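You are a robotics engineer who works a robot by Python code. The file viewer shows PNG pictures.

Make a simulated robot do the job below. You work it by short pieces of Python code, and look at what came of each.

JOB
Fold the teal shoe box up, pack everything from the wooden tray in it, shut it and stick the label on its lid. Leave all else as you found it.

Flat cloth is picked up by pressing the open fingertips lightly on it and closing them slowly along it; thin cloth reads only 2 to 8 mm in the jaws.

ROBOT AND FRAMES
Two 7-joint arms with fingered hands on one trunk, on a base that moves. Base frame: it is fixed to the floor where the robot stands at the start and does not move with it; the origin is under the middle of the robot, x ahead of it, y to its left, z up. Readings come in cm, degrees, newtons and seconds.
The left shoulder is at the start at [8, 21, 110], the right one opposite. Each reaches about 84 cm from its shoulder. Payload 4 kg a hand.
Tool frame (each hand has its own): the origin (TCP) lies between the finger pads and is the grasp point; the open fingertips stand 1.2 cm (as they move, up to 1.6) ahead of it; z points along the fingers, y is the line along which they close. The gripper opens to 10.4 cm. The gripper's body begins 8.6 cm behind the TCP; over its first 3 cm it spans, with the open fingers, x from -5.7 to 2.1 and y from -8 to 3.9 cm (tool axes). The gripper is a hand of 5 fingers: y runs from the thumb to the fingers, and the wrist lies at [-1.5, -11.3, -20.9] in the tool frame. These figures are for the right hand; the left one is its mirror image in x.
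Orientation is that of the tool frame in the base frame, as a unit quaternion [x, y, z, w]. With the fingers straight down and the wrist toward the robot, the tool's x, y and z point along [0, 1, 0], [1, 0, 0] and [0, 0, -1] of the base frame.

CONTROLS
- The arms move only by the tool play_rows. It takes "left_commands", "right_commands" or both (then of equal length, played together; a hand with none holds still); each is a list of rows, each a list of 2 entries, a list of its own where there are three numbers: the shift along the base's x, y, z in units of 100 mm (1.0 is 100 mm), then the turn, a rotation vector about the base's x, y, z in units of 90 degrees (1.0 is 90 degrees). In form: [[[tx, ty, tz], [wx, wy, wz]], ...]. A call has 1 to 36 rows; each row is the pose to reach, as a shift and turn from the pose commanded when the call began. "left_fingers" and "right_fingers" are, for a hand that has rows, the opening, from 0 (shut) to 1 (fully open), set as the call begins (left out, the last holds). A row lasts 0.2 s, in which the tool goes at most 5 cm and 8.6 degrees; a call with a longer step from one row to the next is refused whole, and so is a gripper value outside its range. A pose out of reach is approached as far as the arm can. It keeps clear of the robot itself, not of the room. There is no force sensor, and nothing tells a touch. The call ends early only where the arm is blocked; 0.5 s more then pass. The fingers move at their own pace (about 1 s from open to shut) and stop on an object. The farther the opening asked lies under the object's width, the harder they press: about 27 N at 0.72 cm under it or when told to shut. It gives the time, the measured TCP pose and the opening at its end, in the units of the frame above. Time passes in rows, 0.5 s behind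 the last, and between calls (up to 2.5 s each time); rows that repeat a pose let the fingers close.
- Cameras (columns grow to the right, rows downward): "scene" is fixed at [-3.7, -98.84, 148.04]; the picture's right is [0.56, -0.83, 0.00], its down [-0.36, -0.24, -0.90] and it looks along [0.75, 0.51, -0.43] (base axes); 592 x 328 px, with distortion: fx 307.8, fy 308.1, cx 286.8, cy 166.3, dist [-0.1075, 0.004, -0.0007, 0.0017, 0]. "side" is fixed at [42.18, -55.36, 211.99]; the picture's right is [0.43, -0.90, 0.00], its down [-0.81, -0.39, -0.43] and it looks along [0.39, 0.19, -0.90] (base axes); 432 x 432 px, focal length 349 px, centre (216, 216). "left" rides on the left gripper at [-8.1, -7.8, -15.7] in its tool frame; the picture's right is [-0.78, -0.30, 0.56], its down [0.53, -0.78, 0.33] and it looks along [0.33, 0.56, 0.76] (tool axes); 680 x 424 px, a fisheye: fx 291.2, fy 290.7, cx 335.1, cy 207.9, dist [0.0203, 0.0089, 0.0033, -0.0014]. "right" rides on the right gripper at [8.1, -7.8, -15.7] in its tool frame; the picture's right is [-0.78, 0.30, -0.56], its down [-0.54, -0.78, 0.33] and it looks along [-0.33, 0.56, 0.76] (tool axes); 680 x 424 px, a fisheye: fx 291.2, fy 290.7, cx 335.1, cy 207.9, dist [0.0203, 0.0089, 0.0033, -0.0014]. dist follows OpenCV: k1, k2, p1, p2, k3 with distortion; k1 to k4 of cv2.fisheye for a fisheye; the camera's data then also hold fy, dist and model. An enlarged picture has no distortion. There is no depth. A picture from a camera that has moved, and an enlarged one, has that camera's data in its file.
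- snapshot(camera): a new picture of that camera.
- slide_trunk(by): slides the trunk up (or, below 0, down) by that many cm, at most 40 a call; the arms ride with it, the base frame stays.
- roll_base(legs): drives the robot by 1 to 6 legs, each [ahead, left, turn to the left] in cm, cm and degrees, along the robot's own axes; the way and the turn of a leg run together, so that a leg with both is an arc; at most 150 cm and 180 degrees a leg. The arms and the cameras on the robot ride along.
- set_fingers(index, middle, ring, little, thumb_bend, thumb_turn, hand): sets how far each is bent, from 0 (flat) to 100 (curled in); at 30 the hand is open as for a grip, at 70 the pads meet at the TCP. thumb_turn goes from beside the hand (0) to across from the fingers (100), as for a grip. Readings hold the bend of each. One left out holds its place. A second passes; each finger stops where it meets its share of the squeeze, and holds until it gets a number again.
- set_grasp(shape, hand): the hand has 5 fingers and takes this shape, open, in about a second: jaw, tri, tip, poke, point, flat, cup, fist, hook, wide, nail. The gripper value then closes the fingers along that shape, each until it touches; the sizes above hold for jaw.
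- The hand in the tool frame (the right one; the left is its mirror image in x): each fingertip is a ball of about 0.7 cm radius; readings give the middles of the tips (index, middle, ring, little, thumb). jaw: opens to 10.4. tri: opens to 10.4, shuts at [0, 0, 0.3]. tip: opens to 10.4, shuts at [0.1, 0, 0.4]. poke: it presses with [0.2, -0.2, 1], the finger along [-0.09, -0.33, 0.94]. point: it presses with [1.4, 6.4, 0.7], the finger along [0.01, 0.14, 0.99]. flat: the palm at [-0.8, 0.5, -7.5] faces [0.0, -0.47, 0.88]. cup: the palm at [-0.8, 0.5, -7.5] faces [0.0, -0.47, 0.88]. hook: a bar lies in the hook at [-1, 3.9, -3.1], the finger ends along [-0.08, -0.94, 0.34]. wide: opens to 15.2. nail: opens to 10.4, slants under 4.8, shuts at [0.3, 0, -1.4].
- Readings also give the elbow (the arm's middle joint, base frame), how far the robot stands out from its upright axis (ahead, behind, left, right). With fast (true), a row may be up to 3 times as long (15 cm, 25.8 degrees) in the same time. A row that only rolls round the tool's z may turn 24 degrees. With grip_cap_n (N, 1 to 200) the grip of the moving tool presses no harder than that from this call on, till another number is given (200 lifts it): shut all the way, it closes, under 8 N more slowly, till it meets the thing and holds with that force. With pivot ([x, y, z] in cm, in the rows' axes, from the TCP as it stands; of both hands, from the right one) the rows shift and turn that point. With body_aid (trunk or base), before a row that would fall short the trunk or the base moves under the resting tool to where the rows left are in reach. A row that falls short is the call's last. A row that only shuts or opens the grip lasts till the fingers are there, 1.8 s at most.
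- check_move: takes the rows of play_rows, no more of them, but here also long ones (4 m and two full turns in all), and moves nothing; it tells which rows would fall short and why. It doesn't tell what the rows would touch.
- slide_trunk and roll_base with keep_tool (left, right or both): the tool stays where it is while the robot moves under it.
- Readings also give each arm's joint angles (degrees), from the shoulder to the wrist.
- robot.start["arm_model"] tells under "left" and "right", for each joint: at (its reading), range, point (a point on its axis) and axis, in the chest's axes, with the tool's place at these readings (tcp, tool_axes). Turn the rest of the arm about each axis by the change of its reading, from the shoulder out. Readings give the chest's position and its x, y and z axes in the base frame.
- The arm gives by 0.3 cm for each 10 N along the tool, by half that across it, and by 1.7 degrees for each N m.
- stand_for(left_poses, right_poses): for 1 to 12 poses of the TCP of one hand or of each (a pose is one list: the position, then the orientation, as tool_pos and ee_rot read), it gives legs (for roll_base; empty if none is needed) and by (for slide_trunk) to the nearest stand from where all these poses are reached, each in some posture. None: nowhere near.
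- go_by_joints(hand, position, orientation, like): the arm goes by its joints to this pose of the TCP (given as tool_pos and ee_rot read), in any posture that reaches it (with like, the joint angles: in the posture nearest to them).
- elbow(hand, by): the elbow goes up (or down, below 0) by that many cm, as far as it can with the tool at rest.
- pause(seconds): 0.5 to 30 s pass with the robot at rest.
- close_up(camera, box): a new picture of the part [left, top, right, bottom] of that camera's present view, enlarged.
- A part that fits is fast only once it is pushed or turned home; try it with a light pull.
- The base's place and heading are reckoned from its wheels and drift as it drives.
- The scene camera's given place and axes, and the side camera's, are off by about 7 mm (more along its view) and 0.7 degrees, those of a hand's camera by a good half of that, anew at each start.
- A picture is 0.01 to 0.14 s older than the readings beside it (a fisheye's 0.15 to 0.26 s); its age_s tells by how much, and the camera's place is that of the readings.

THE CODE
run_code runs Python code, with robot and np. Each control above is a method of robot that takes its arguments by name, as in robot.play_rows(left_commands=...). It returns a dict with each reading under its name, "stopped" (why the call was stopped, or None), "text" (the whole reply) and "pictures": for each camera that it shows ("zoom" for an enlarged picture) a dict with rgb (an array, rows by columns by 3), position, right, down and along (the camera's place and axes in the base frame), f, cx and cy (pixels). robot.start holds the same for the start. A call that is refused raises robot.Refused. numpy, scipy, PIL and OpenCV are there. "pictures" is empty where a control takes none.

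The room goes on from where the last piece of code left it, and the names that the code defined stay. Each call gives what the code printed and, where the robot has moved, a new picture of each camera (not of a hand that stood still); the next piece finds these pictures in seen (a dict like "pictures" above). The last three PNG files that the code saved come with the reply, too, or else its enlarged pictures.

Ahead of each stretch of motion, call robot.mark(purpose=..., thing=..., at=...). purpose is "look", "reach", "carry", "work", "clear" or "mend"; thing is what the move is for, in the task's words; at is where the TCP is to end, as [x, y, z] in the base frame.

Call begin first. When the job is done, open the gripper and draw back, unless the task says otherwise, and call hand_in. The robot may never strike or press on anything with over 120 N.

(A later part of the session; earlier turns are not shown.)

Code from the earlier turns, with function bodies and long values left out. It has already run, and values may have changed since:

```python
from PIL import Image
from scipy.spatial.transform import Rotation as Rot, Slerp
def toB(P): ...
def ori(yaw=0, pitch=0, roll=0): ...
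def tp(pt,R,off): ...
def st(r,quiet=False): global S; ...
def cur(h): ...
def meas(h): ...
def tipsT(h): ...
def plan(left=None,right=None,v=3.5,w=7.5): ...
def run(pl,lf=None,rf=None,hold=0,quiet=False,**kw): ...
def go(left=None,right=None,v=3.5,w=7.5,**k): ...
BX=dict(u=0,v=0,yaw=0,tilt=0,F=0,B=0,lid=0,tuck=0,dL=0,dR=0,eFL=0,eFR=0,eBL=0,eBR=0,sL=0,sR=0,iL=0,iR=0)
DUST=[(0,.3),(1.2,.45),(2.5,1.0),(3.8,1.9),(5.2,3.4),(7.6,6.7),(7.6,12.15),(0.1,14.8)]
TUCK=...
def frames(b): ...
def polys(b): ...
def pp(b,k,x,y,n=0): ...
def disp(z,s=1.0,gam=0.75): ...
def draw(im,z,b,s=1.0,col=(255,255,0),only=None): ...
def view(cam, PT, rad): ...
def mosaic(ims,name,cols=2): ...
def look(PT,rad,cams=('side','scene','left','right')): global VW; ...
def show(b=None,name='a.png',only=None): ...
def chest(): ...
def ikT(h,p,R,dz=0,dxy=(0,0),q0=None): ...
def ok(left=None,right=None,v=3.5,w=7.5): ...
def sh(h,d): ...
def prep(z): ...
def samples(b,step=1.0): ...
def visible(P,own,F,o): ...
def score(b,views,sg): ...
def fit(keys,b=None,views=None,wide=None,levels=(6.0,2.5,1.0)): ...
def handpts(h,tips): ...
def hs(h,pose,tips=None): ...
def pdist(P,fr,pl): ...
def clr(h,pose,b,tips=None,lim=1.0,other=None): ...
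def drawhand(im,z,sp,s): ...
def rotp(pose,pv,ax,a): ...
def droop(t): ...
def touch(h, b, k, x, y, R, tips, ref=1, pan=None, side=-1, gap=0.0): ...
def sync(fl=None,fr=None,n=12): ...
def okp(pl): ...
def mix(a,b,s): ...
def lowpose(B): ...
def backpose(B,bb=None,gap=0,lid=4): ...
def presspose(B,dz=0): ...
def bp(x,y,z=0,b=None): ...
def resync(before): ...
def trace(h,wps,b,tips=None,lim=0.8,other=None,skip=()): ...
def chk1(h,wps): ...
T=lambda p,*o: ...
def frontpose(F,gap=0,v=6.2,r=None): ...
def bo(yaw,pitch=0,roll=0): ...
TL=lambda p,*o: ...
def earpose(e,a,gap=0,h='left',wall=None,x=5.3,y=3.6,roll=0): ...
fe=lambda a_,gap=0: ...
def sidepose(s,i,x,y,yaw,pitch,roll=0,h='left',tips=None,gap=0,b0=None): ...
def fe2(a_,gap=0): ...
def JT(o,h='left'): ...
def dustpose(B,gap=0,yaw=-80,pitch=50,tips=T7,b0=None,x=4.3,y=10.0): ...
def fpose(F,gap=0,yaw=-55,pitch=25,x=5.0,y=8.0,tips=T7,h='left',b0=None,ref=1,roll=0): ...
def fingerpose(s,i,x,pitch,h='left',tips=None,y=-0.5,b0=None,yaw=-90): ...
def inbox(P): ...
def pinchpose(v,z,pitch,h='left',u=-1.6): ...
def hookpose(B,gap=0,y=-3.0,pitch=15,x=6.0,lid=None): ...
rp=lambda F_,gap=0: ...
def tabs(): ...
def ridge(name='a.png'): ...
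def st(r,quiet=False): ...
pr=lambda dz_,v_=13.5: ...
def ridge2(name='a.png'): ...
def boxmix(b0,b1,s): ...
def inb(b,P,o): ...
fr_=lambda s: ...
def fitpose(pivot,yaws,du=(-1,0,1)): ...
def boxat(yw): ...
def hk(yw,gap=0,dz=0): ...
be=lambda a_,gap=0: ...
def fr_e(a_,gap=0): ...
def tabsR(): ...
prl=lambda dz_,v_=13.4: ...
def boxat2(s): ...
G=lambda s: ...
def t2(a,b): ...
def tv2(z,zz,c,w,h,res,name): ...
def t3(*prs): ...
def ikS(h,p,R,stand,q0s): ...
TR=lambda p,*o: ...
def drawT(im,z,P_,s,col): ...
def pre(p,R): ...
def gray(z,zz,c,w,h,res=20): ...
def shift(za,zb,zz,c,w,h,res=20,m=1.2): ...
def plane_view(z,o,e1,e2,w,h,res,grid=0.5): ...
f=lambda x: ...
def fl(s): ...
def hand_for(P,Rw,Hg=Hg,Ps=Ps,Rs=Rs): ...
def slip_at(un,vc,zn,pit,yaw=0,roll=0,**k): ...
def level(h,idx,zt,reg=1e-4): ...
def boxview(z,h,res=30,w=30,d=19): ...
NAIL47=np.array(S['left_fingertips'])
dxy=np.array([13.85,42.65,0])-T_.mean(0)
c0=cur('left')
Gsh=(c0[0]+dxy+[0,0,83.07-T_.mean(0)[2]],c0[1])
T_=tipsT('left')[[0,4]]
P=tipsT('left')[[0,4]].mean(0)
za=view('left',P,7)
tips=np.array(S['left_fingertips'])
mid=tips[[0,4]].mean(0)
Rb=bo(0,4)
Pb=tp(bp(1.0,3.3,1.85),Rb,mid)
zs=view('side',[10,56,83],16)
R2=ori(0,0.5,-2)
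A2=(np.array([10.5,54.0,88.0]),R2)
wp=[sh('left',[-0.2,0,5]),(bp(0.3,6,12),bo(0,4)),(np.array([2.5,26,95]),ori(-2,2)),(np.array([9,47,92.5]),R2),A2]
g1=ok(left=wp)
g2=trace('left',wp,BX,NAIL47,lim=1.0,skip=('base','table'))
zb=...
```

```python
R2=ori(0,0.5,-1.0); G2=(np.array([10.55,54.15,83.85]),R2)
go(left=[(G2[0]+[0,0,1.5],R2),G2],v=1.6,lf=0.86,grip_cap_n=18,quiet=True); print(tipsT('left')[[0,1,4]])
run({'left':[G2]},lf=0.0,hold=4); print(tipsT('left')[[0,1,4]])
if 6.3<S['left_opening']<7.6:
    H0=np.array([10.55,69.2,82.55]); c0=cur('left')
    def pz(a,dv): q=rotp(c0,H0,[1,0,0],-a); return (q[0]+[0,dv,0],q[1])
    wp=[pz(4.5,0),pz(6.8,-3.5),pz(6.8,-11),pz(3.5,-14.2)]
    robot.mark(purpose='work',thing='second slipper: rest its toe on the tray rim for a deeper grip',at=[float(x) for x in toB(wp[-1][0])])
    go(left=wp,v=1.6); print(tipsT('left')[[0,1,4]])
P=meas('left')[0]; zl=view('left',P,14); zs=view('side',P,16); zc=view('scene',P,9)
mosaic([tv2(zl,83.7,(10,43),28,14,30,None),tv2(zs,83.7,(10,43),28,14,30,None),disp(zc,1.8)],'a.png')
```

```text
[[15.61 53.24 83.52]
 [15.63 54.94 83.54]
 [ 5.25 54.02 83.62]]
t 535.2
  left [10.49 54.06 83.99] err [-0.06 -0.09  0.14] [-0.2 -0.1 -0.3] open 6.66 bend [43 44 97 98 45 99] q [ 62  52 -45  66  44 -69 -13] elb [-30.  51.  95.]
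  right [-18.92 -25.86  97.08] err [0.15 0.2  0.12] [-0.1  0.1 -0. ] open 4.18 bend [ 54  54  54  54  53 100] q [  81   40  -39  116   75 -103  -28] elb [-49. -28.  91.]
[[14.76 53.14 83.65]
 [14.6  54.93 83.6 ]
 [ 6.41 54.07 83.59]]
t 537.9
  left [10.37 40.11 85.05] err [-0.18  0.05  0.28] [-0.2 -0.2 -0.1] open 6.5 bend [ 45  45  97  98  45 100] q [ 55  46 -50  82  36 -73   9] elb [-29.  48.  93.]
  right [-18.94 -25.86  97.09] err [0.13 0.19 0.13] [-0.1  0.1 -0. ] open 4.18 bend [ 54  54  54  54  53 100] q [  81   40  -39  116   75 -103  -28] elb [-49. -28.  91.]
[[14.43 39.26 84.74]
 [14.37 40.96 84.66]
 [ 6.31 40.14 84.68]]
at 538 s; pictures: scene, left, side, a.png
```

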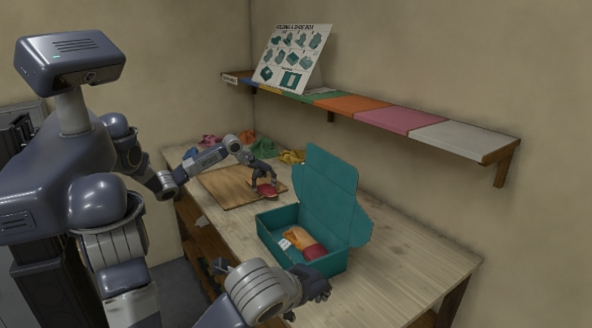

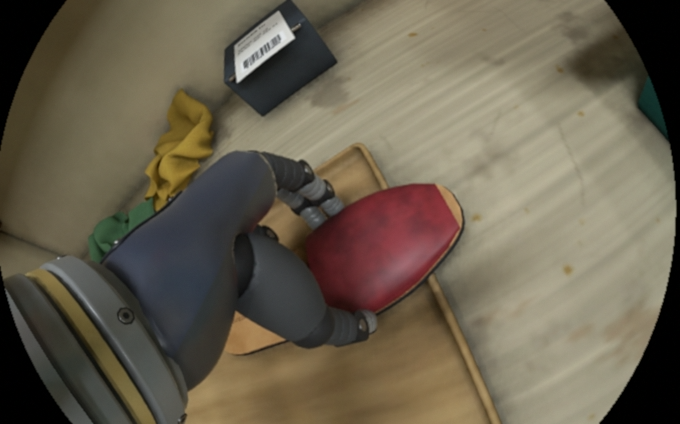

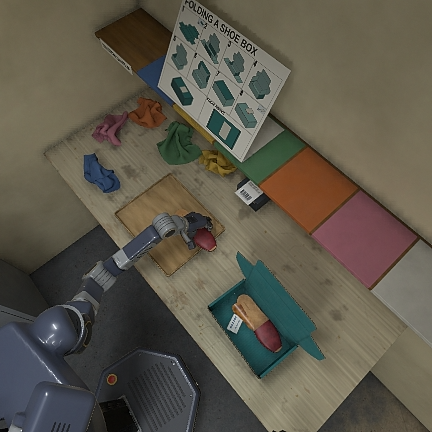

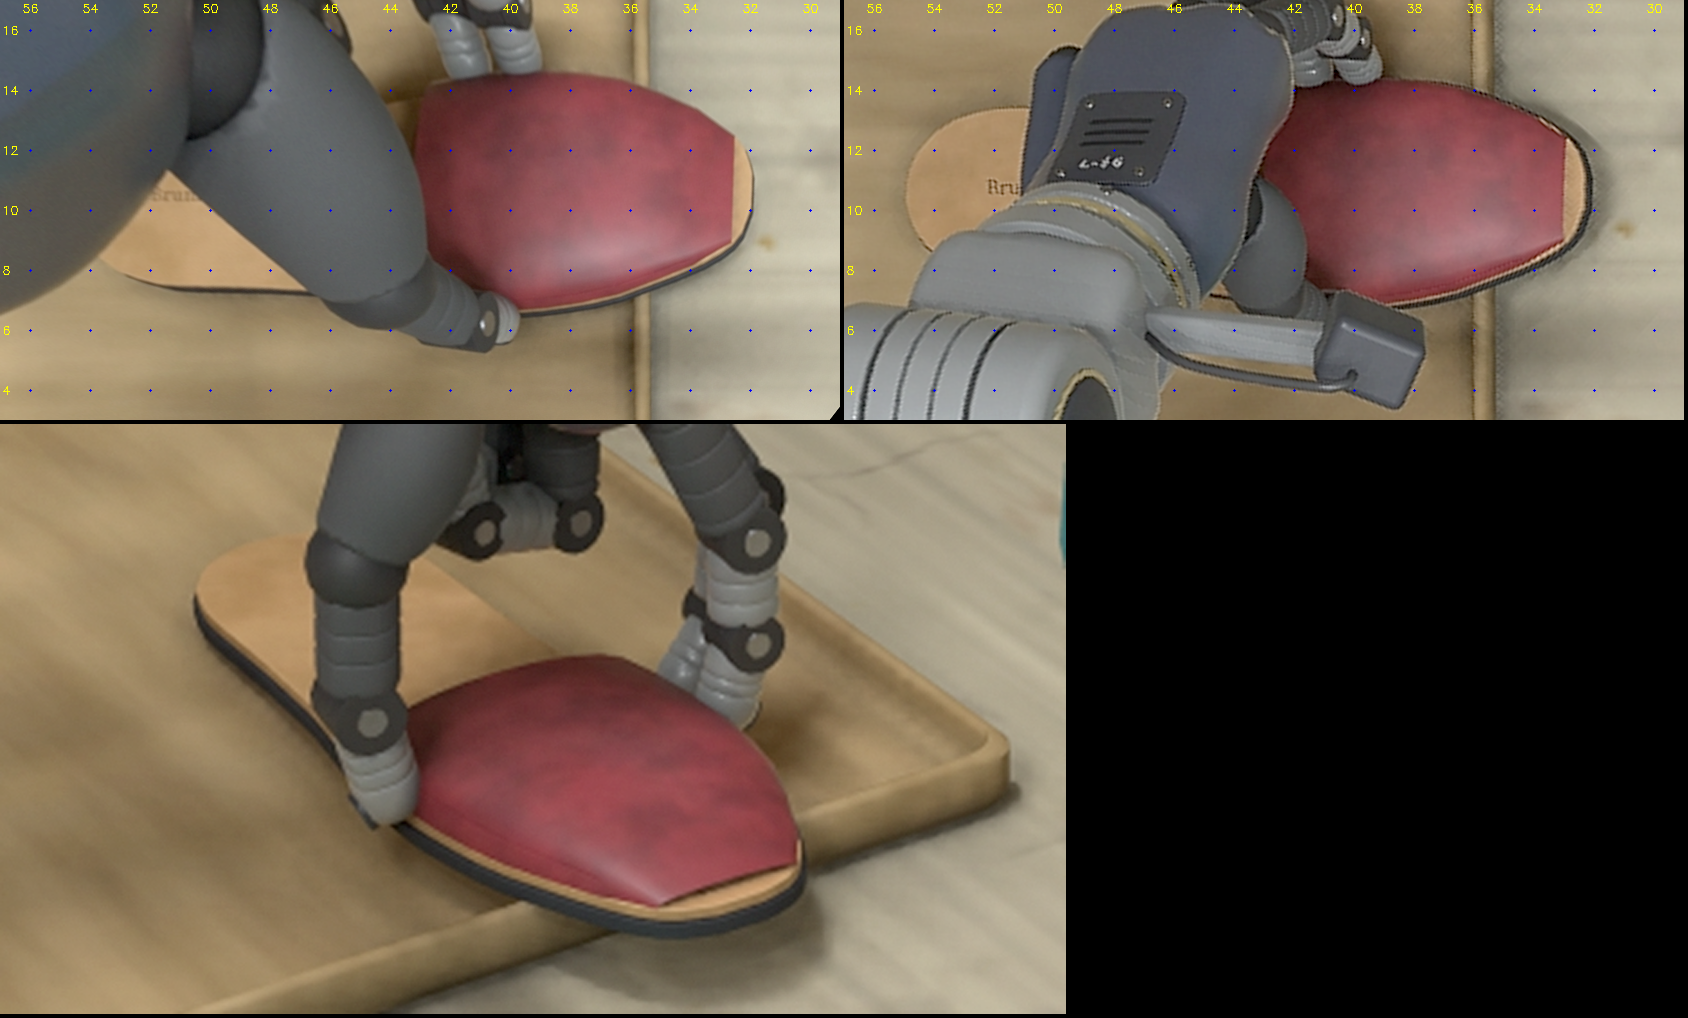

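```python
c0=cur('left'); G2=(np.array([10.5,41.5,c0[0][2]-1.25]),c0[1])
robot.mark(purpose='reach',thing='second slipper: grip the raised sole',at=[float(x) for x in toB(G2[0])])
pl=plan(left=[G2],v=0.8); pl['left']=[c0]*2+pl['left']; run(pl,lf=0.84,grip_cap_n=14,quiet=True); T_=tipsT('left')[[0,1,4]]; print(T_)
run({'left':[G2]},lf=0.0,hold=5); T_=tipsT('left')[[0,1,4]]; print(T_); print(S['left_fingertips'])
z0=robot.close_up(camera='left',box=[210,100,510,400])['pictures']['zoom']; z1=z0
if 6.8<S['left_opening']<7.6 and T_[:,2].max()<83.7:
    robot.mark(purpose='carry',thing='second slipper into the shoe box',at=[float(x) for x in toB(bp(-0.8,-2,3.3))])
    go(left=[sh('left',[0,0,2.0])],v=0.9); print(S['left_fingertips'])
    z1=robot.close_up(camera='left',box=[210,100,510,400])['pictures']['zoom']
P=meas('left')[0]; zc=view('scene',P,10); mosaic([disp(z0),disp(z1),disp(zc,2)],'a.png')
```

```text
[[15.47 40.49 83.58]
 [15.6  42.07 83.31]
 [ 5.32 41.31 83.43]]
t 542.1
  left [10.42 41.42 83.67] err [-0.08 -0.08  0.15] [-0.2 -0.5 -0.1] open 6.89 bend [43 45 97 98 43 99] q [ 56  45 -50  80  36 -71   6] elb [-29.  48.  93.]
  right [-18.99 -26.03  97.17] err [0.08 0.03 0.21] [-0.  -0.1 -0. ] open 4.18 bend [ 54  54  54  54  53 100] q [  81   40  -39  116   75 -103  -28] elb [-49. -28.  91.]
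[[14.61 40.48 83.42]
 [14.54 42.22 83.27]
 [ 6.16 41.38 83.33]]
[[-0.91, 4.18, 0.4], [0.84, 4.11, 0.41], [2.39, -0.69, -5.86], [3.62, -0.82, -6.4], [-0.02, -4.27, 0.27]]
t 544.0
  left [10.49 41.48 85.77] err [-0.01 -0.02  0.25] [-0.1 -0.3 -0.1] open 6.89 bend [ 43  45 100 100  43  99] q [ 56  47 -49  81  37 -74   7] elb [-28.  48.  94.]
  right [-19.   -25.88  97.05] err [0.07 0.18 0.09] [-0.1  0.1 -0. ] open 4.18 bend [ 54  54  54  54  53 100] q [  81   40  -39  116   75 -103  -28] elb [-49. -28.  91.]
[[-0.91, 4.18, 0.4], [0.84, 4.11, 0.41], [2.55, -0.36, -6.56], [3.71, -0.62, -6.96], [-0.02, -4.27, 0.27]]
at 544 s; pictures: scene, left, side, a.png
```

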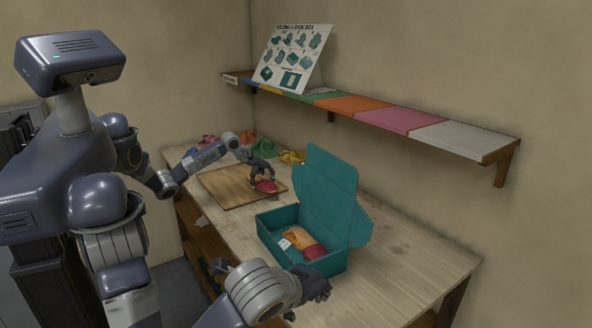

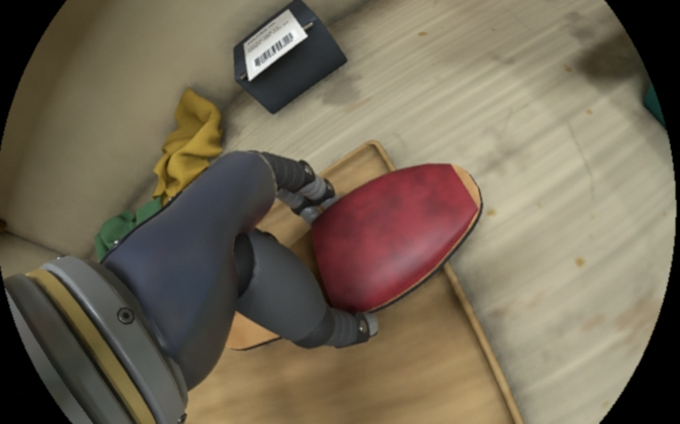

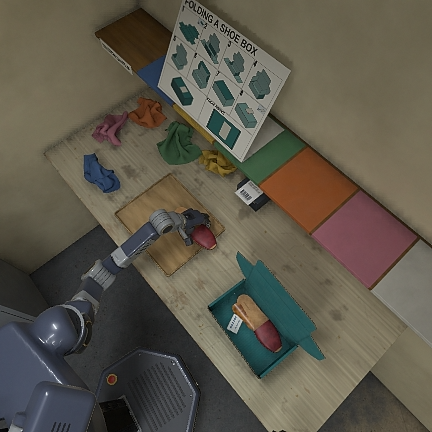

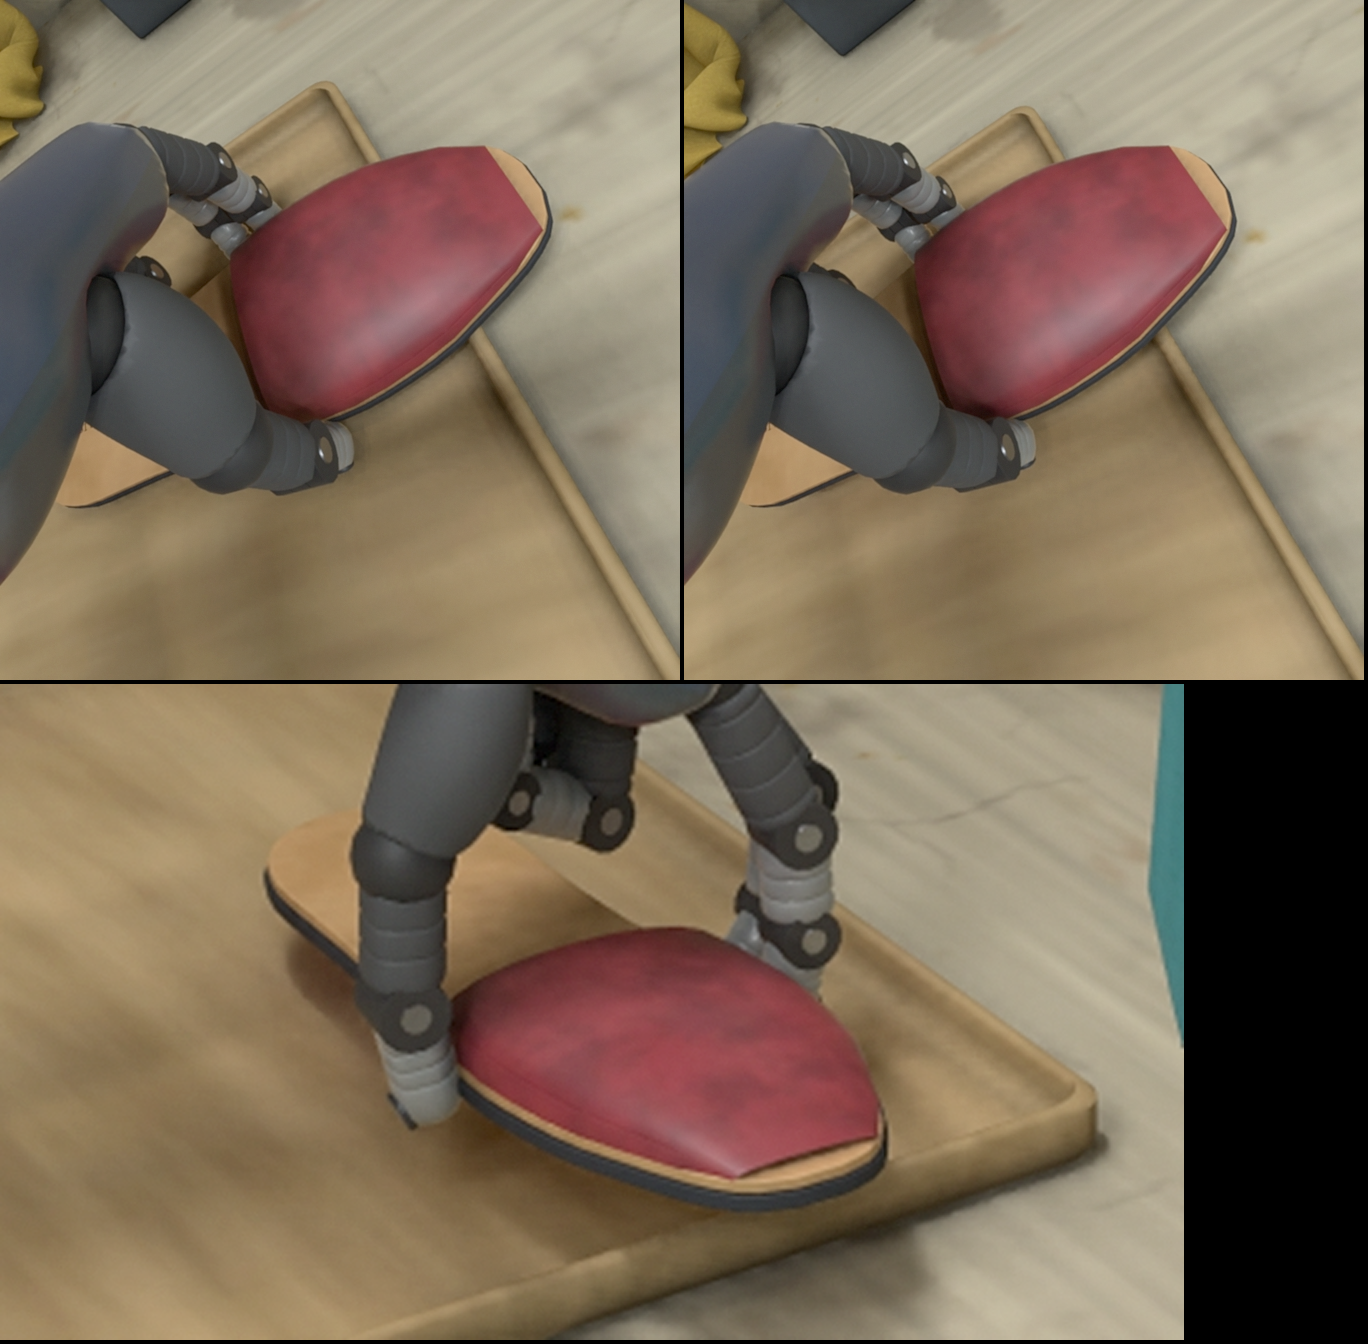

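```python
K=dict(Hg=meas('left'),Ps=np.array([10.45,43.55,85.27]),Rs=Rot.from_euler('x',-3,degrees=True))
tips=np.array(S['left_fingertips'])
PL2=slip_at(-3.1,0,1.6,12,**K); UP2=slip_at(-3.3,0,11.0,10,**K)
print(inbox(PL2[0]),inbox(PL2[0]+PL2[1].apply(tips[[0,1,4]])).round(2),clr('left',PL2,BX,tips,1.5),'|',clr('left',PL2,BX,JT(0.8),1.5))
wp=[sh('left',[-0.3,0,3.5]),(np.array([5.5,38.5,94.3]),mix(cur('left'),UP2,0.1)[1]),slip_at(-4.0,23,11.8,4,yaw=2,**K),slip_at(-3.6,4,11.8,8,**K),UP2]
g1=ok(left=wp+[PL2]); g2=trace('left',wp+[PL2],BX,tips,lim=1.0,other=hs('right',cur('right'))); print(g1,g2)
# the slipper's own outline along the way
OL=np.array([[0,-11.7,0],[2.5,-10,0],[-2.5,-10,0],[3.8,-4.5,0],[-3.8,-4.5,0],[2.9,9,0],[-2.9,9,0],[0,11.7,0]])
def slip_clear(wp,K):
    m=9
    for p,R in plan(left=wp,v=1.5)['left']:
        Q=R*K['Hg'][1].inv(); P=p+Q.apply(K['Ps']-K['Hg'][0]+K['Rs'].apply(OL))
        m=min(m,min(pdist(P,fr,pl)[0].min() for k,(fr,pl) in frames(BX).items() if k!='base'))
    return m
m=slip_clear(wp+[PL2],K); print('slipper clearance',m)
if g1 and g2 and m>1:
    go(left=wp+[slip_at(-3.2,0,6,11,**K),PL2],v=2.4); print(S['left_fingertips'])
    look(bp(0,0,3),16); show()
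```

```text
[ 0.53 -2.09  2.77] [[ 4.69 -3.02  3.33]
 [ 4.64 -1.27  3.26]
 [-3.58 -2.11  1.57]] base:thT 0.5i, F:thB 1.2i, table:thT 0.7 | base:thT 0.4i, F:thB 1.0i, table:thT 0.6
   l 31 / 32 base:thT 0.5i, table:thT 0.7
True True
slipper clearance 1.699999999999998
t 550.3
  left [ 0.91 -0.72 84.92] err [ 0.06 -0.01  0.13] [-0.  -0.4 -0.2] open 6.88 bend [ 43  45 100 100  43  99] q [  3  50 -70  86   0 -84  71] elb [-19.  32.  95.]
  right [-18.99 -26.    97.03] err [0.08 0.05 0.07] [-0.  -0.1 -0. ] open 4.18 bend [ 54  54  54  54  53 100] q [  81   40  -39  116   75 -103  -28] elb [-49. -28.  91.]
[[-0.73, 4.18, 0.46], [0.75, 4.04, 0.4], [2.55, -0.36, -6.56], [3.7, -0.46, -7.11], [-0.02, -4.27, 0.27]]
at 550 s; pictures: scene, left, side, a.png
```

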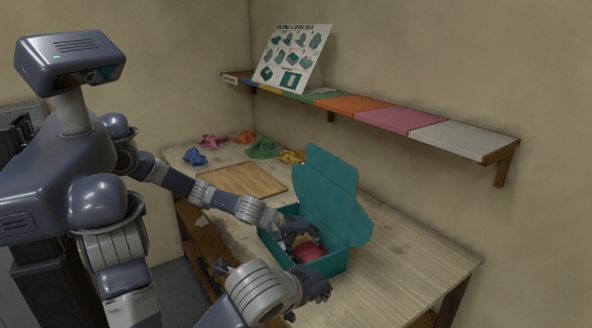

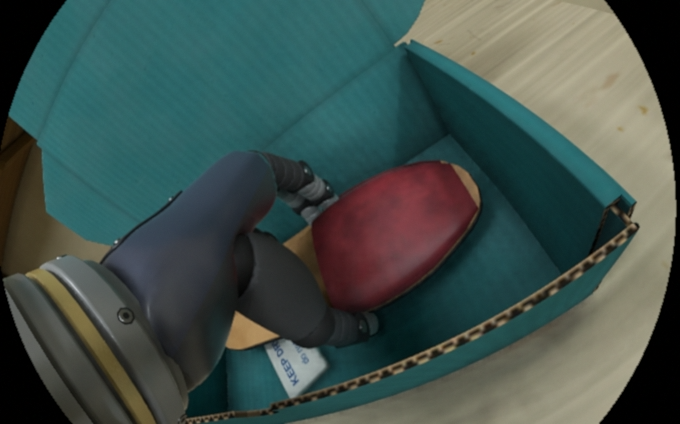

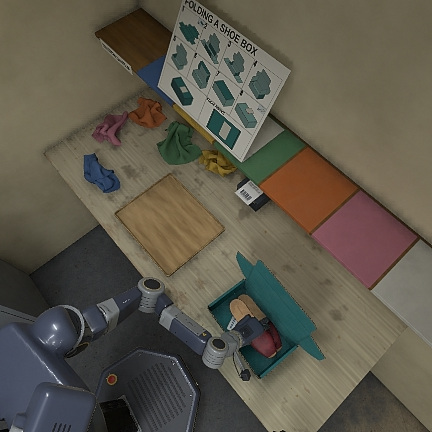

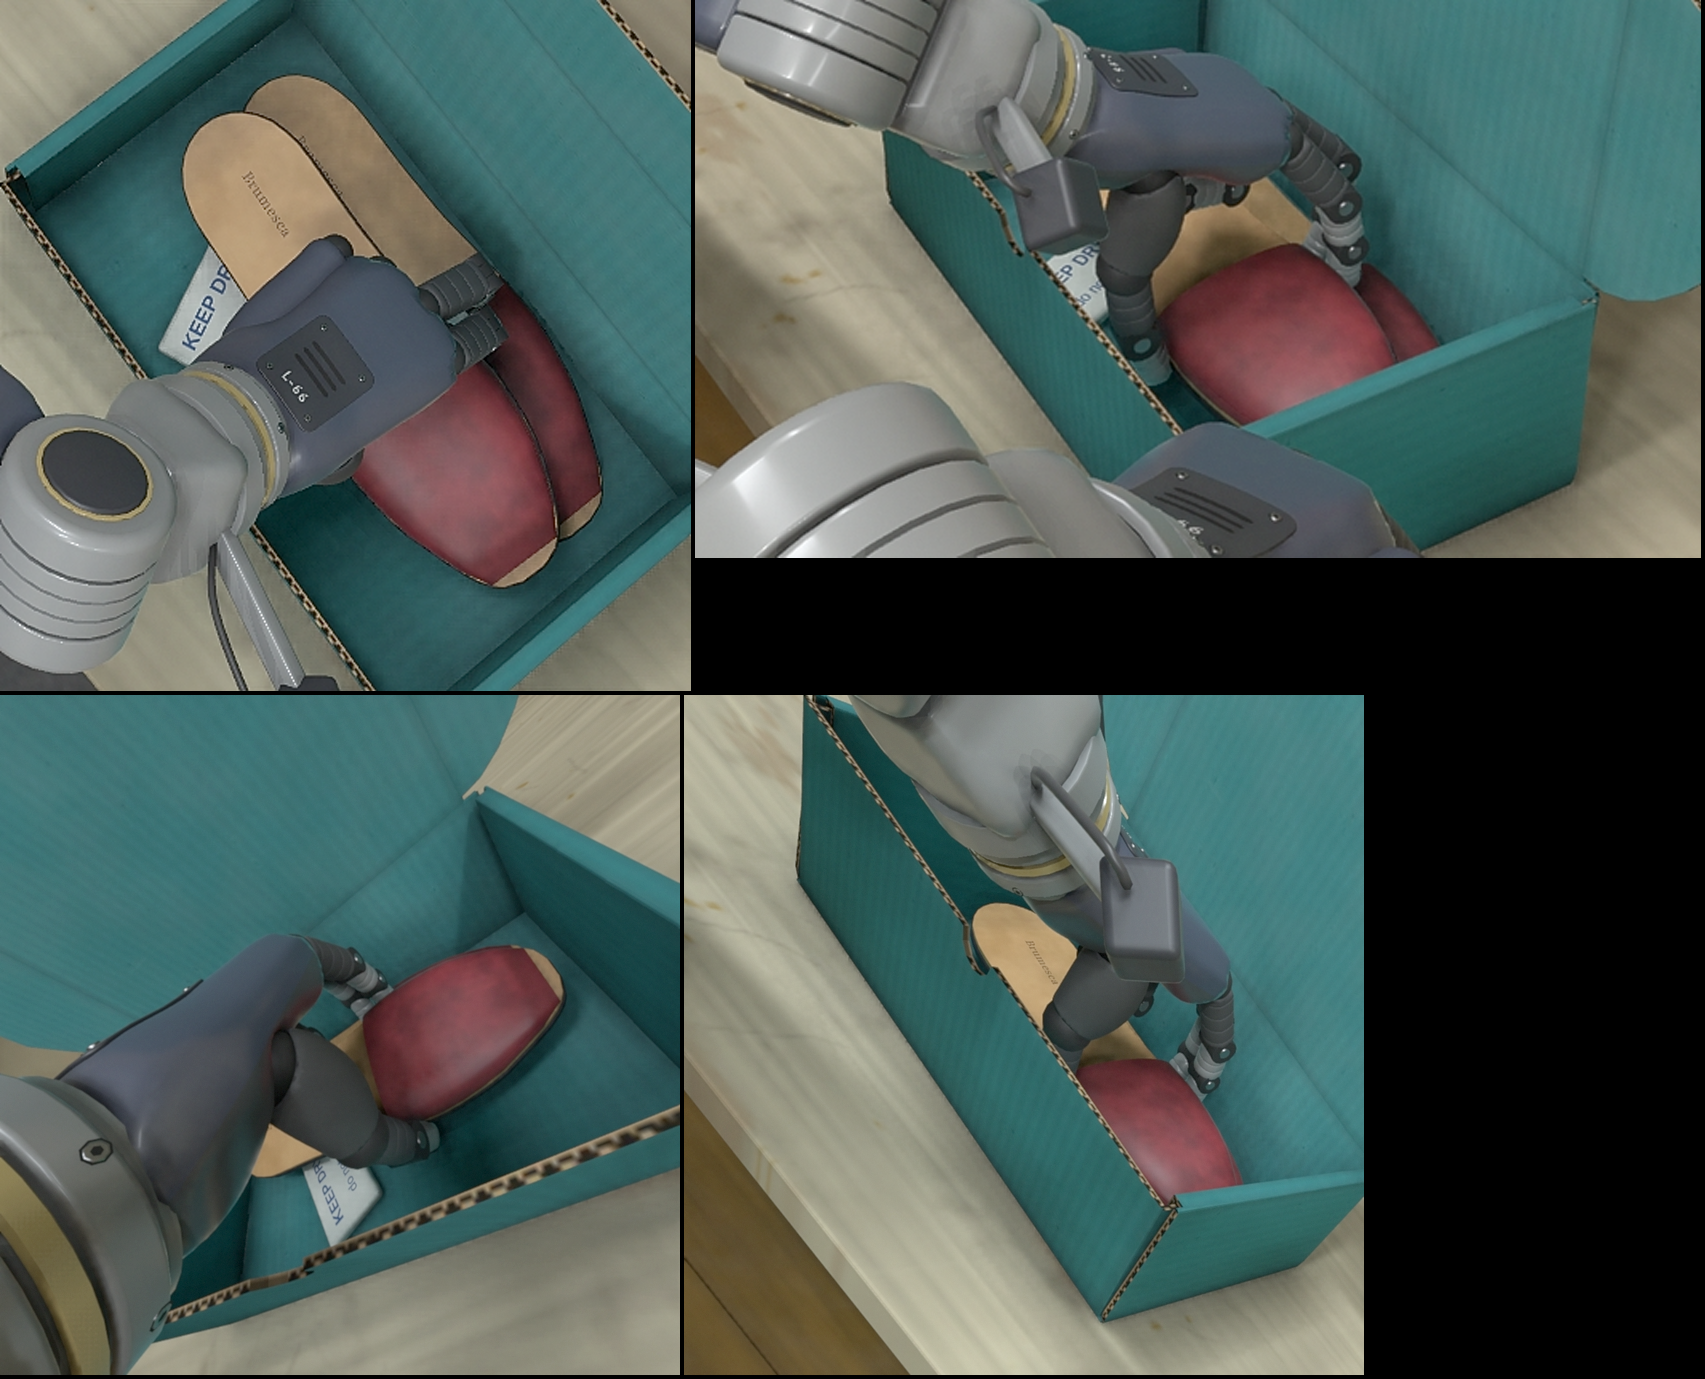

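```python
OUT=[sh('left',[-0.1,0,4]),(bp(-1.0,0,12.5),bo(0,14)),(bp(-4,5,16),bo(-8,22))]
print(ok(left=OUT),trace('left',OUT,BX,JT(0.8),lim=0.8,skip=('base','table')))
robot.mark(purpose='clear',thing='second slipper in the shoe box',at=[float(x) for x in toB(OUT[-1][0])])
run({'left':[cur('left')]},lf=0.8,hold=1,quiet=True)
go(left=OUT,v=3.0)
look(bp(1,0,8),19); fit(['u','v','yaw','F','B','lid','tuck','dL','dR'],levels=(2.5,1.0)); show(BX)
zl=view('left',bp(0,0,1),16); zs=view('side',bp(0,0,1),16); mosaic([boxview(zs,1.2,28),boxview(zl,1.2,28)],'b.png')
```

```text
True True
t 553.8
  left [-3.07  6.78 98.11] err [-0.01  0.03  0.09] [-0.4 -0.3 -0.2] open 8.3 bend [38 38 95 96 38 99] q [ 18  54 -69 116   4 -97  58] elb [-18.  38.  97.]
  right [-18.98 -26.    97.02] err [0.09 0.06 0.06] [ 0.  0. -0.] open 4.18 bend [ 54  54  54  54  53 100] q [  81   40  -39  116   75 -103  -28] elb [-48. -28.  91.]
{'u': 0.56, 'v': 1.45, 'yaw': -4.81, 'F': 86.75, 'B': 85.25, 'lid': 0.62, 'tuck': 0.88, 'dL': 3.75, 'dR': 2.62}
at 554 s; pictures: scene, left, side, a.png, b.png
```

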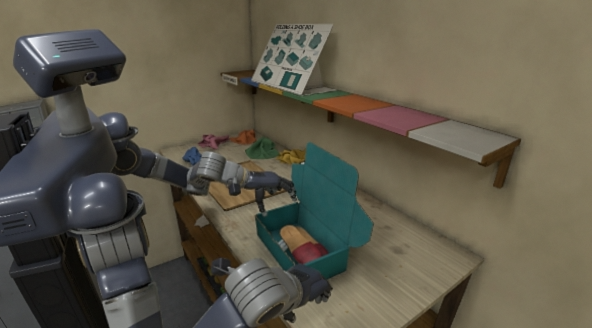

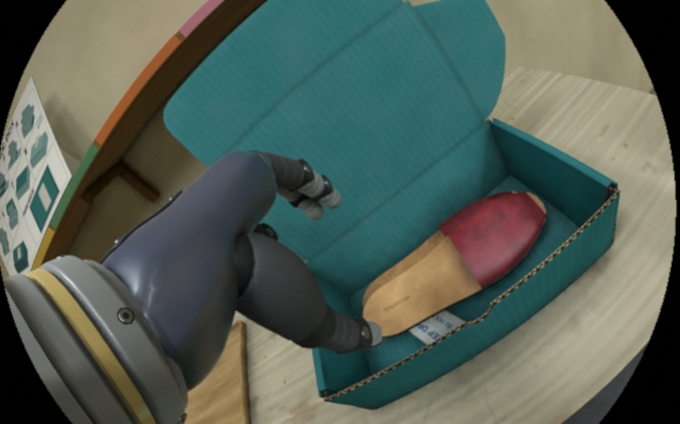

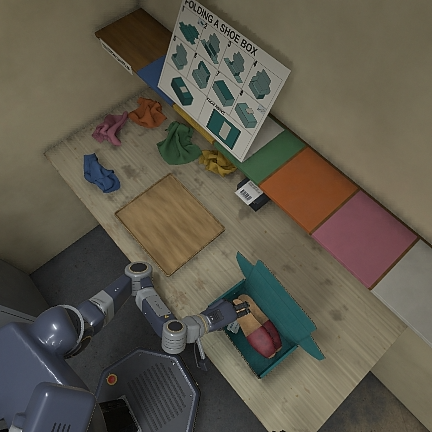

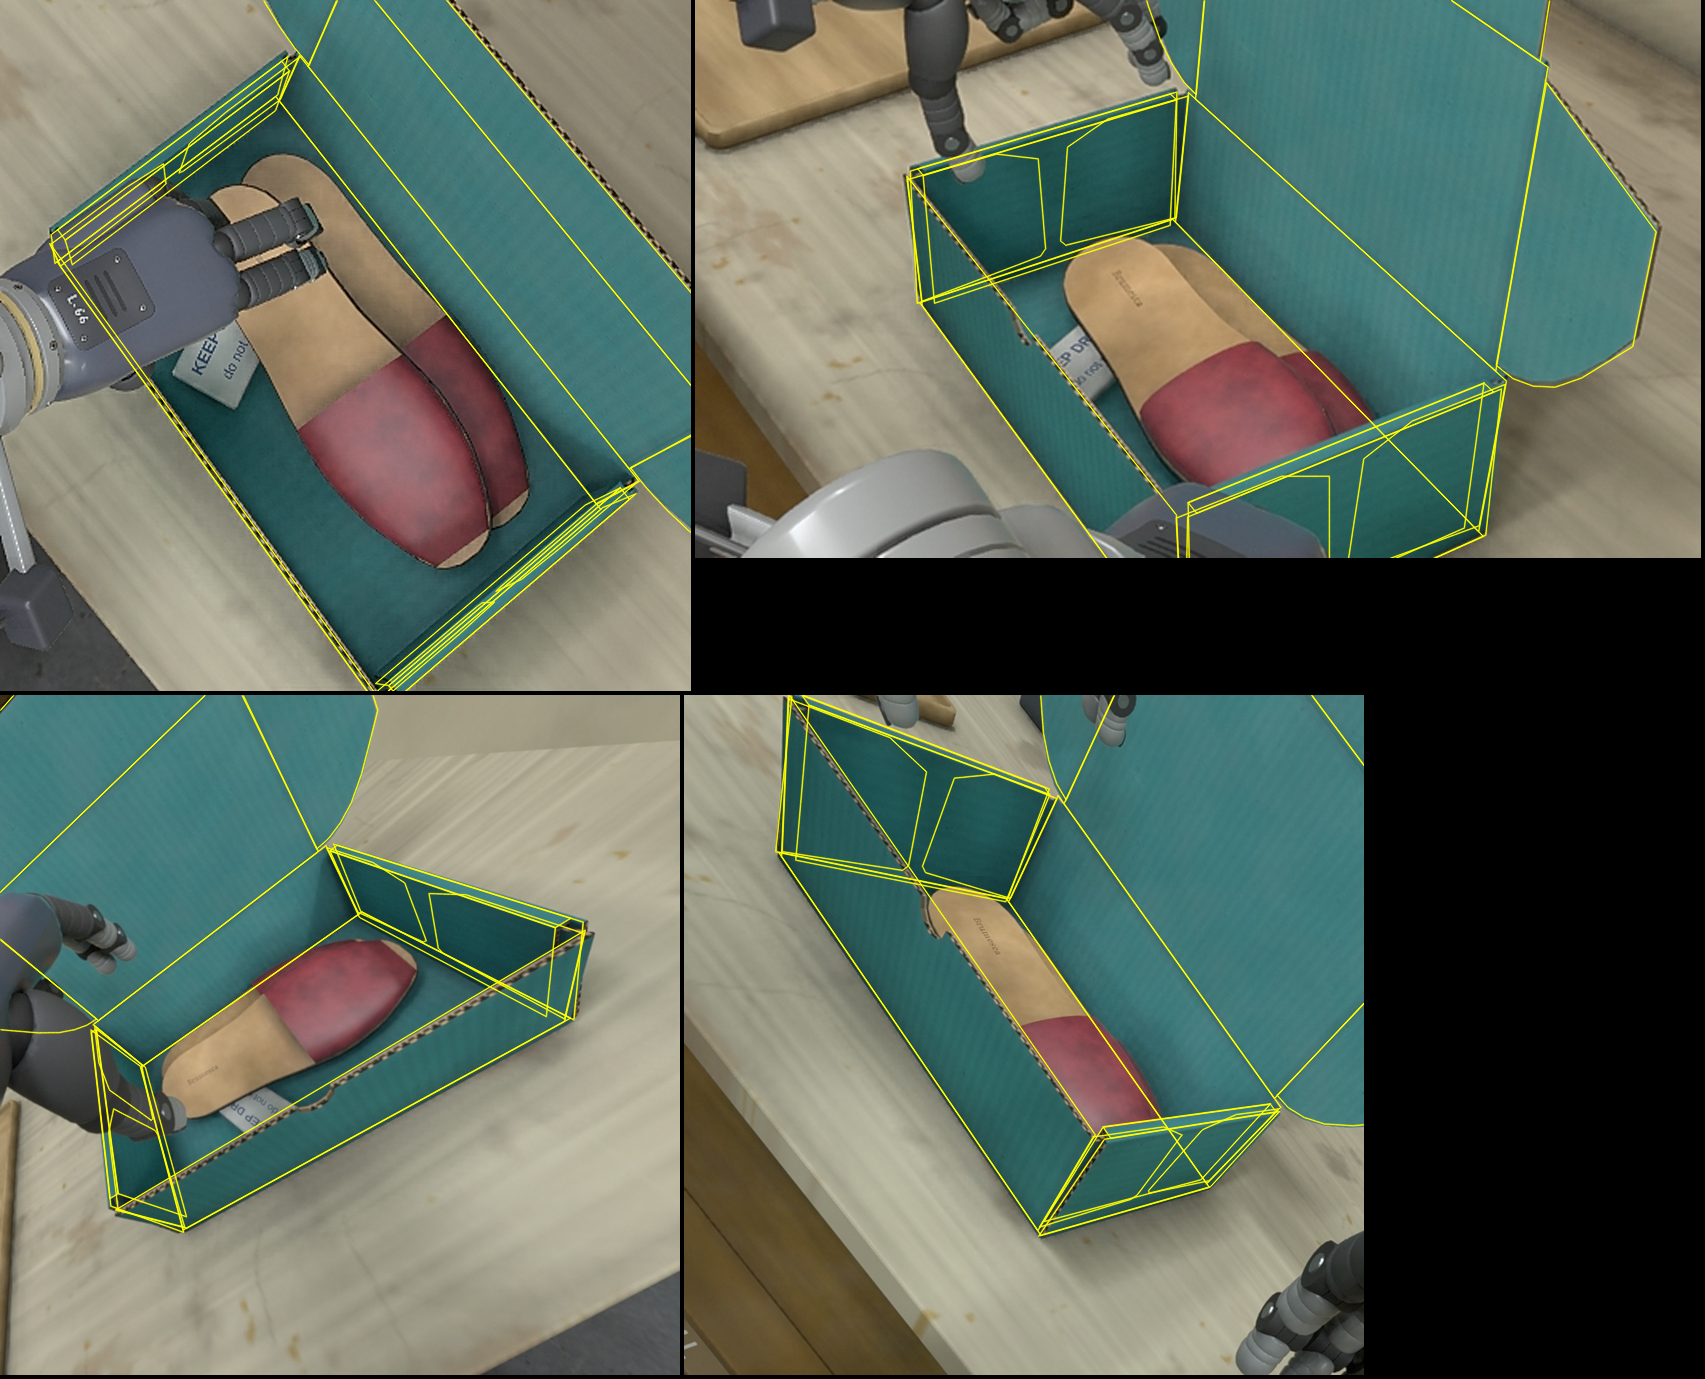

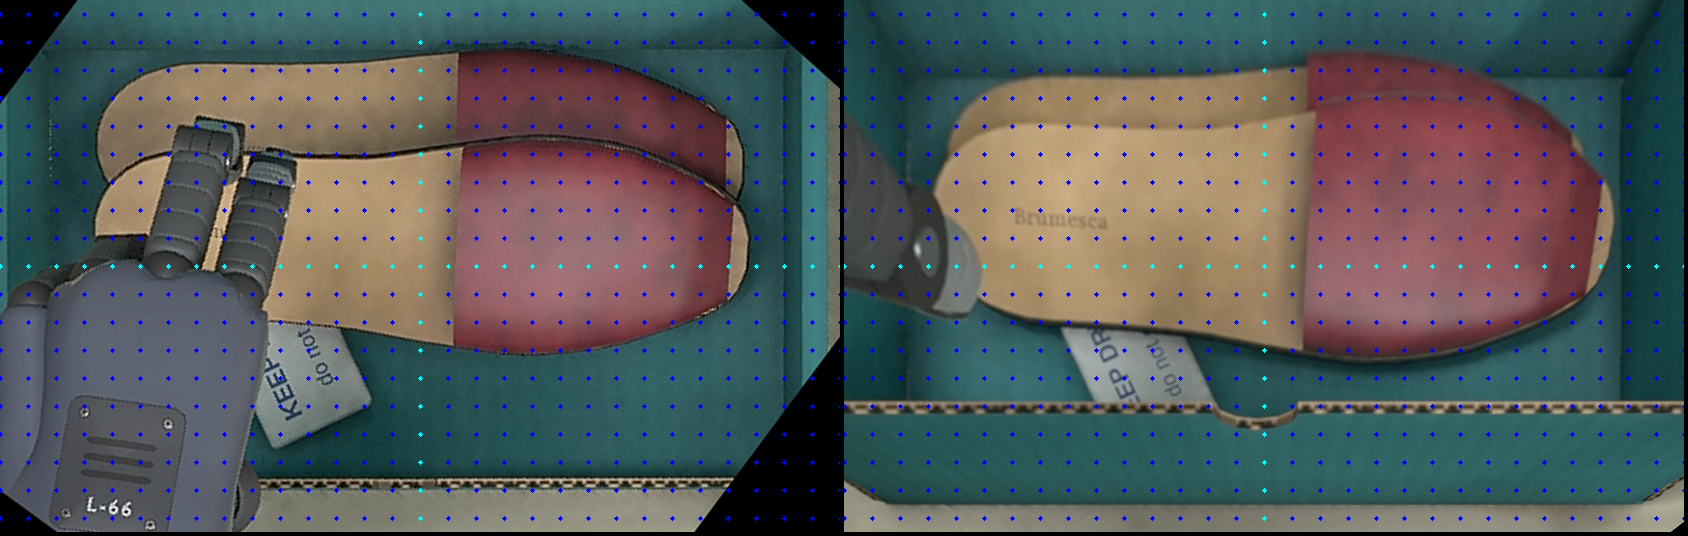

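```python
print(TUCK, DUST)
BX.update(dL=2.0,F=87)
def tuckpose(tau,lid,pitch,x=6.3,y=4.0,yaw=0):
    b={**BX,'tuck':tau,'lid':lid}; return tp(pp(b,'tuck',x,y),bo(yaw,pitch),[0,0,0.35]),b
q0=S['left_joint angles']
for yaw in(0,-12):
  for tau,lid,pit in[(0,0.6,10),(0,0.6,20),(0,0.6,30),(15,4,35),(45,0,52),(75,-6,68),(100,-12,78),(118,-16,86)]:
    P,b=tuckpose(tau,lid,pit,yaw=yaw); q,e,mg,pts=ikT('left',*P,q0=q0)
    print(yaw,tau,P[0].round(1),q.round(0),round(e,2),round(mg),'elb',pts[3].round(0),'wr',pts[5].round(0),clr('left',P,b,JT(0.02),0.6))
am=robot.start['arm_model']['left']; print([j['range'] for j in am['joints']] if 'joints' in am else am)
```

```text
[(0, -12.5), (5.6, -12.5), (6.75, -12.2), (7.6, -11.35), (7.9, -10.2), (7.9, 10.2), (7.6, 11.35), (6.75, 12.2), (5.6, 12.5), (0, 12.5)] [(0, 0.3), (1.2, 0.45), (2.5, 1.0), (3.8, 1.9), (5.2, 3.4), (7.6, 6.7), (7.6, 12.15), (0.1, 14.8)]
0 0 [ 11.    4.6 112.7] [  7.  97. -65.  67.  46. -91.  54.] 0.0 24 elb [-12.  33. 118.] wr [ -4.   7. 131.] tuck:litT -0.1o
0 0 [ 10.9   4.6 112.7] [  9.  92. -64.  77.  33. -90.  58.] 0.0 25 elb [-11.  34. 115.] wr [ -7.   8. 128.] tuck:litT -0.4o
0 0 [ 10.9   4.6 112.6] [  7.  80. -57.  85.  13. -90.  55.] 0.0 25 elb [-12.  33. 109.] wr [ -9.   8. 125.] tuck:litT -0.5o
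0 15 [  7.9   4.8 112.5] [  4.  72. -52.  94.   0. -93.  52.] 0.0 22 elb [-13.  32. 104.] wr [-13.   8. 123.] tuck:litT -0.3o
0 45 [  6.4   5.  111.1] [ -6.  45. -38. 104. -35. -75.  43.] 0.0 40 elb [-22.  28.  93.] wr [-17.   8. 115.] tuck:thT -0.1i
0 75 [  6.4   5.  108.7] [  4.  35. -54. 101. -59. -60.  64.] 0.0 46 elb [-25.  32.  90.] wr [-17.   8. 106.] tuck:thT -0.0i
0 100 [  7.3   4.9 106.2] [ 10.  32. -62.  93. -80. -56.  86.] 0.0 54 elb [-26.  34.  89.] wr [-15.   8. 100.] tuck:thT -0.1i
0 118 [  8.4   4.8 104.3] [ 13.  35. -70.  83. -92. -61. 103.] 0.0 54 elb [-25.  35.  90.] wr [-13.   8.  94.] tuck:thT -0.1i
-12 0 [ 11.    4.6 112.7] [ 11.  95. -61.  69.  50. -85.  42.] 0.0 29 elb [-12.  35. 116.] wr [ -3.  10. 131.] tuck:indT -0.2o
-12 0 [ 10.9   4.6 112.7] [ 14.  89. -60.  80.  39. -82.  46.] 0.0 33 elb [-12.  37. 113.] wr [ -6.  11. 128.] tuck:indT -0.2o
-12 0 [ 10.9   4.6 112.6] [ 15.  80. -57.  89.  24. -79.  48.] 0.0 36 elb [-12.  37. 109.] wr [ -8.  12. 125.] tuck:indT -0.3o
-12 15 [  7.9   4.9 112.5] [ 16.  76. -59.  98.  17. -81.  52.] 0.0 34 elb [-13.  38. 107.] wr [-12.  12. 123.] tuck:indT -0.2o
-12 45 [  6.4   5.  111.1] [ 14.  51. -55. 108. -15. -68.  47.] 0.0 39 elb [-19.  36.  95.] wr [-16.  13. 115.] tuck:indT -0.1o
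-12 75 [  6.4   5.  108.7] [ 20.  36. -62. 106. -47. -47.  64.] 0.0 41 elb [-25.  37.  90.] wr [-16.  13. 106.] tuck:indT -0.1o
-12 100 [  7.4   5.  106.2] [ 23.  30. -66.  97. -79. -39.  92.] 0.0 50 elb [-28.  37.  89.] wr [-14.  13. 100.] tuck:thT -0.1i
-12 118 [  8.4   4.9 104.3] [ 27.  38. -80.  87. -93. -51. 115.] 0.0 57 elb [-25.  39.  91.] wr [-12.  13.  94.] tuck:thT -0.1i
{'at': [-25.25, 69.49, -3.93, 77.22, -13.63, -112.58, 18.64], 'range': [[-107.0, 107.0], [-66.0, 124.0], [-147.0, 147.0], [2.0, 147.0], [-164.0, 164.0], [-115.0, 115.0], [-172.0, 172.0]], 'point': [[7.77, 21.24, 6.98], [7.79, 21.23, -0.02], [15.42, 17.63, -3.15], [32.65, 9.64, -12.33], [35.59, 7.52, -3.22], [45.09, 1.56, 13.82], [49.32, 1.54, 8.24]], 'axis': [[-0.0019, 0.0021, 1.0], [-0.4265, -0.9045, 0.0011], [-0.8478, 0.4002, 0.3479], [-0.4471, -0.8922, -0.0632], [-0.4656, 0.2924, -0.8353], [-0.2545, -0.9482, -0.1901], [-0.6039, 0.0023, 0.7971]], 'slides': [False, False, False, False, False, False, False], 'tcp': [56.49, -0.01, -7.06], 'tool_axes': [[-0.0003, 1.0, -0.0031], [1.0, 0.0003, 0.0026], [0.0026, -0.0031, -1.0]]}
at 554 s; pictures: none, as the robot has not moved
```

```python
YW=-4
P0,b0=tuckpose(BX['tuck'],BX['lid'],20,x=6.2,yaw=YW)
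wp=[(bp(-2,5,26),bo(-6,24)),(P0[0]+[-6.5,0.5,3.6],bo(YW,22)),(P0[0]+[-0.6,0,3.8],P0[1]),P0]
TRIO=lambda y:np.array([[-0.85,y,0.45],[0.87,y,0.4],[2.45,-0.7,-5.6],[3.65,-0.8,-6.2],[0,-y,0.27]])
g1=ok(left=wp); g2=trace('left',wp,BX,TRIO(2.5),lim=1.0); print(g1,g2)
if g1 and g2:
    robot.mark(purpose='reach',thing='tuck flap of the shoe box',at=[float(x) for x in toB(P0[0])])
    go(left=wp,v=3.5,lf=0.36,grip_cap_n=20)
    look(pp(BX,'tuck',4,3),11); show(BX)
```

```text
l 16 / 17 tuck:ringP 1.0o
True True
t 556.4
  left [ 10.62   4.52 112.62] err [-0.2  -0.09  0.05] [-0.1 -0.1 -0.2] open 3.79 bend [ 55  56  95  96  55 100] q [  4  80 -47  80  20 -93  44] elb [-12.  31. 109.]
  right [-18.99 -26.    97.04] err [0.08 0.05 0.08] [-0.  -0.1 -0. ] open 4.18 bend [ 54  54  54  54  53 100] q [  81   40  -39  116   75 -103  -28] elb [-49. -28.  91.]
at 556 s; pictures: scene, left, side, a.png
```

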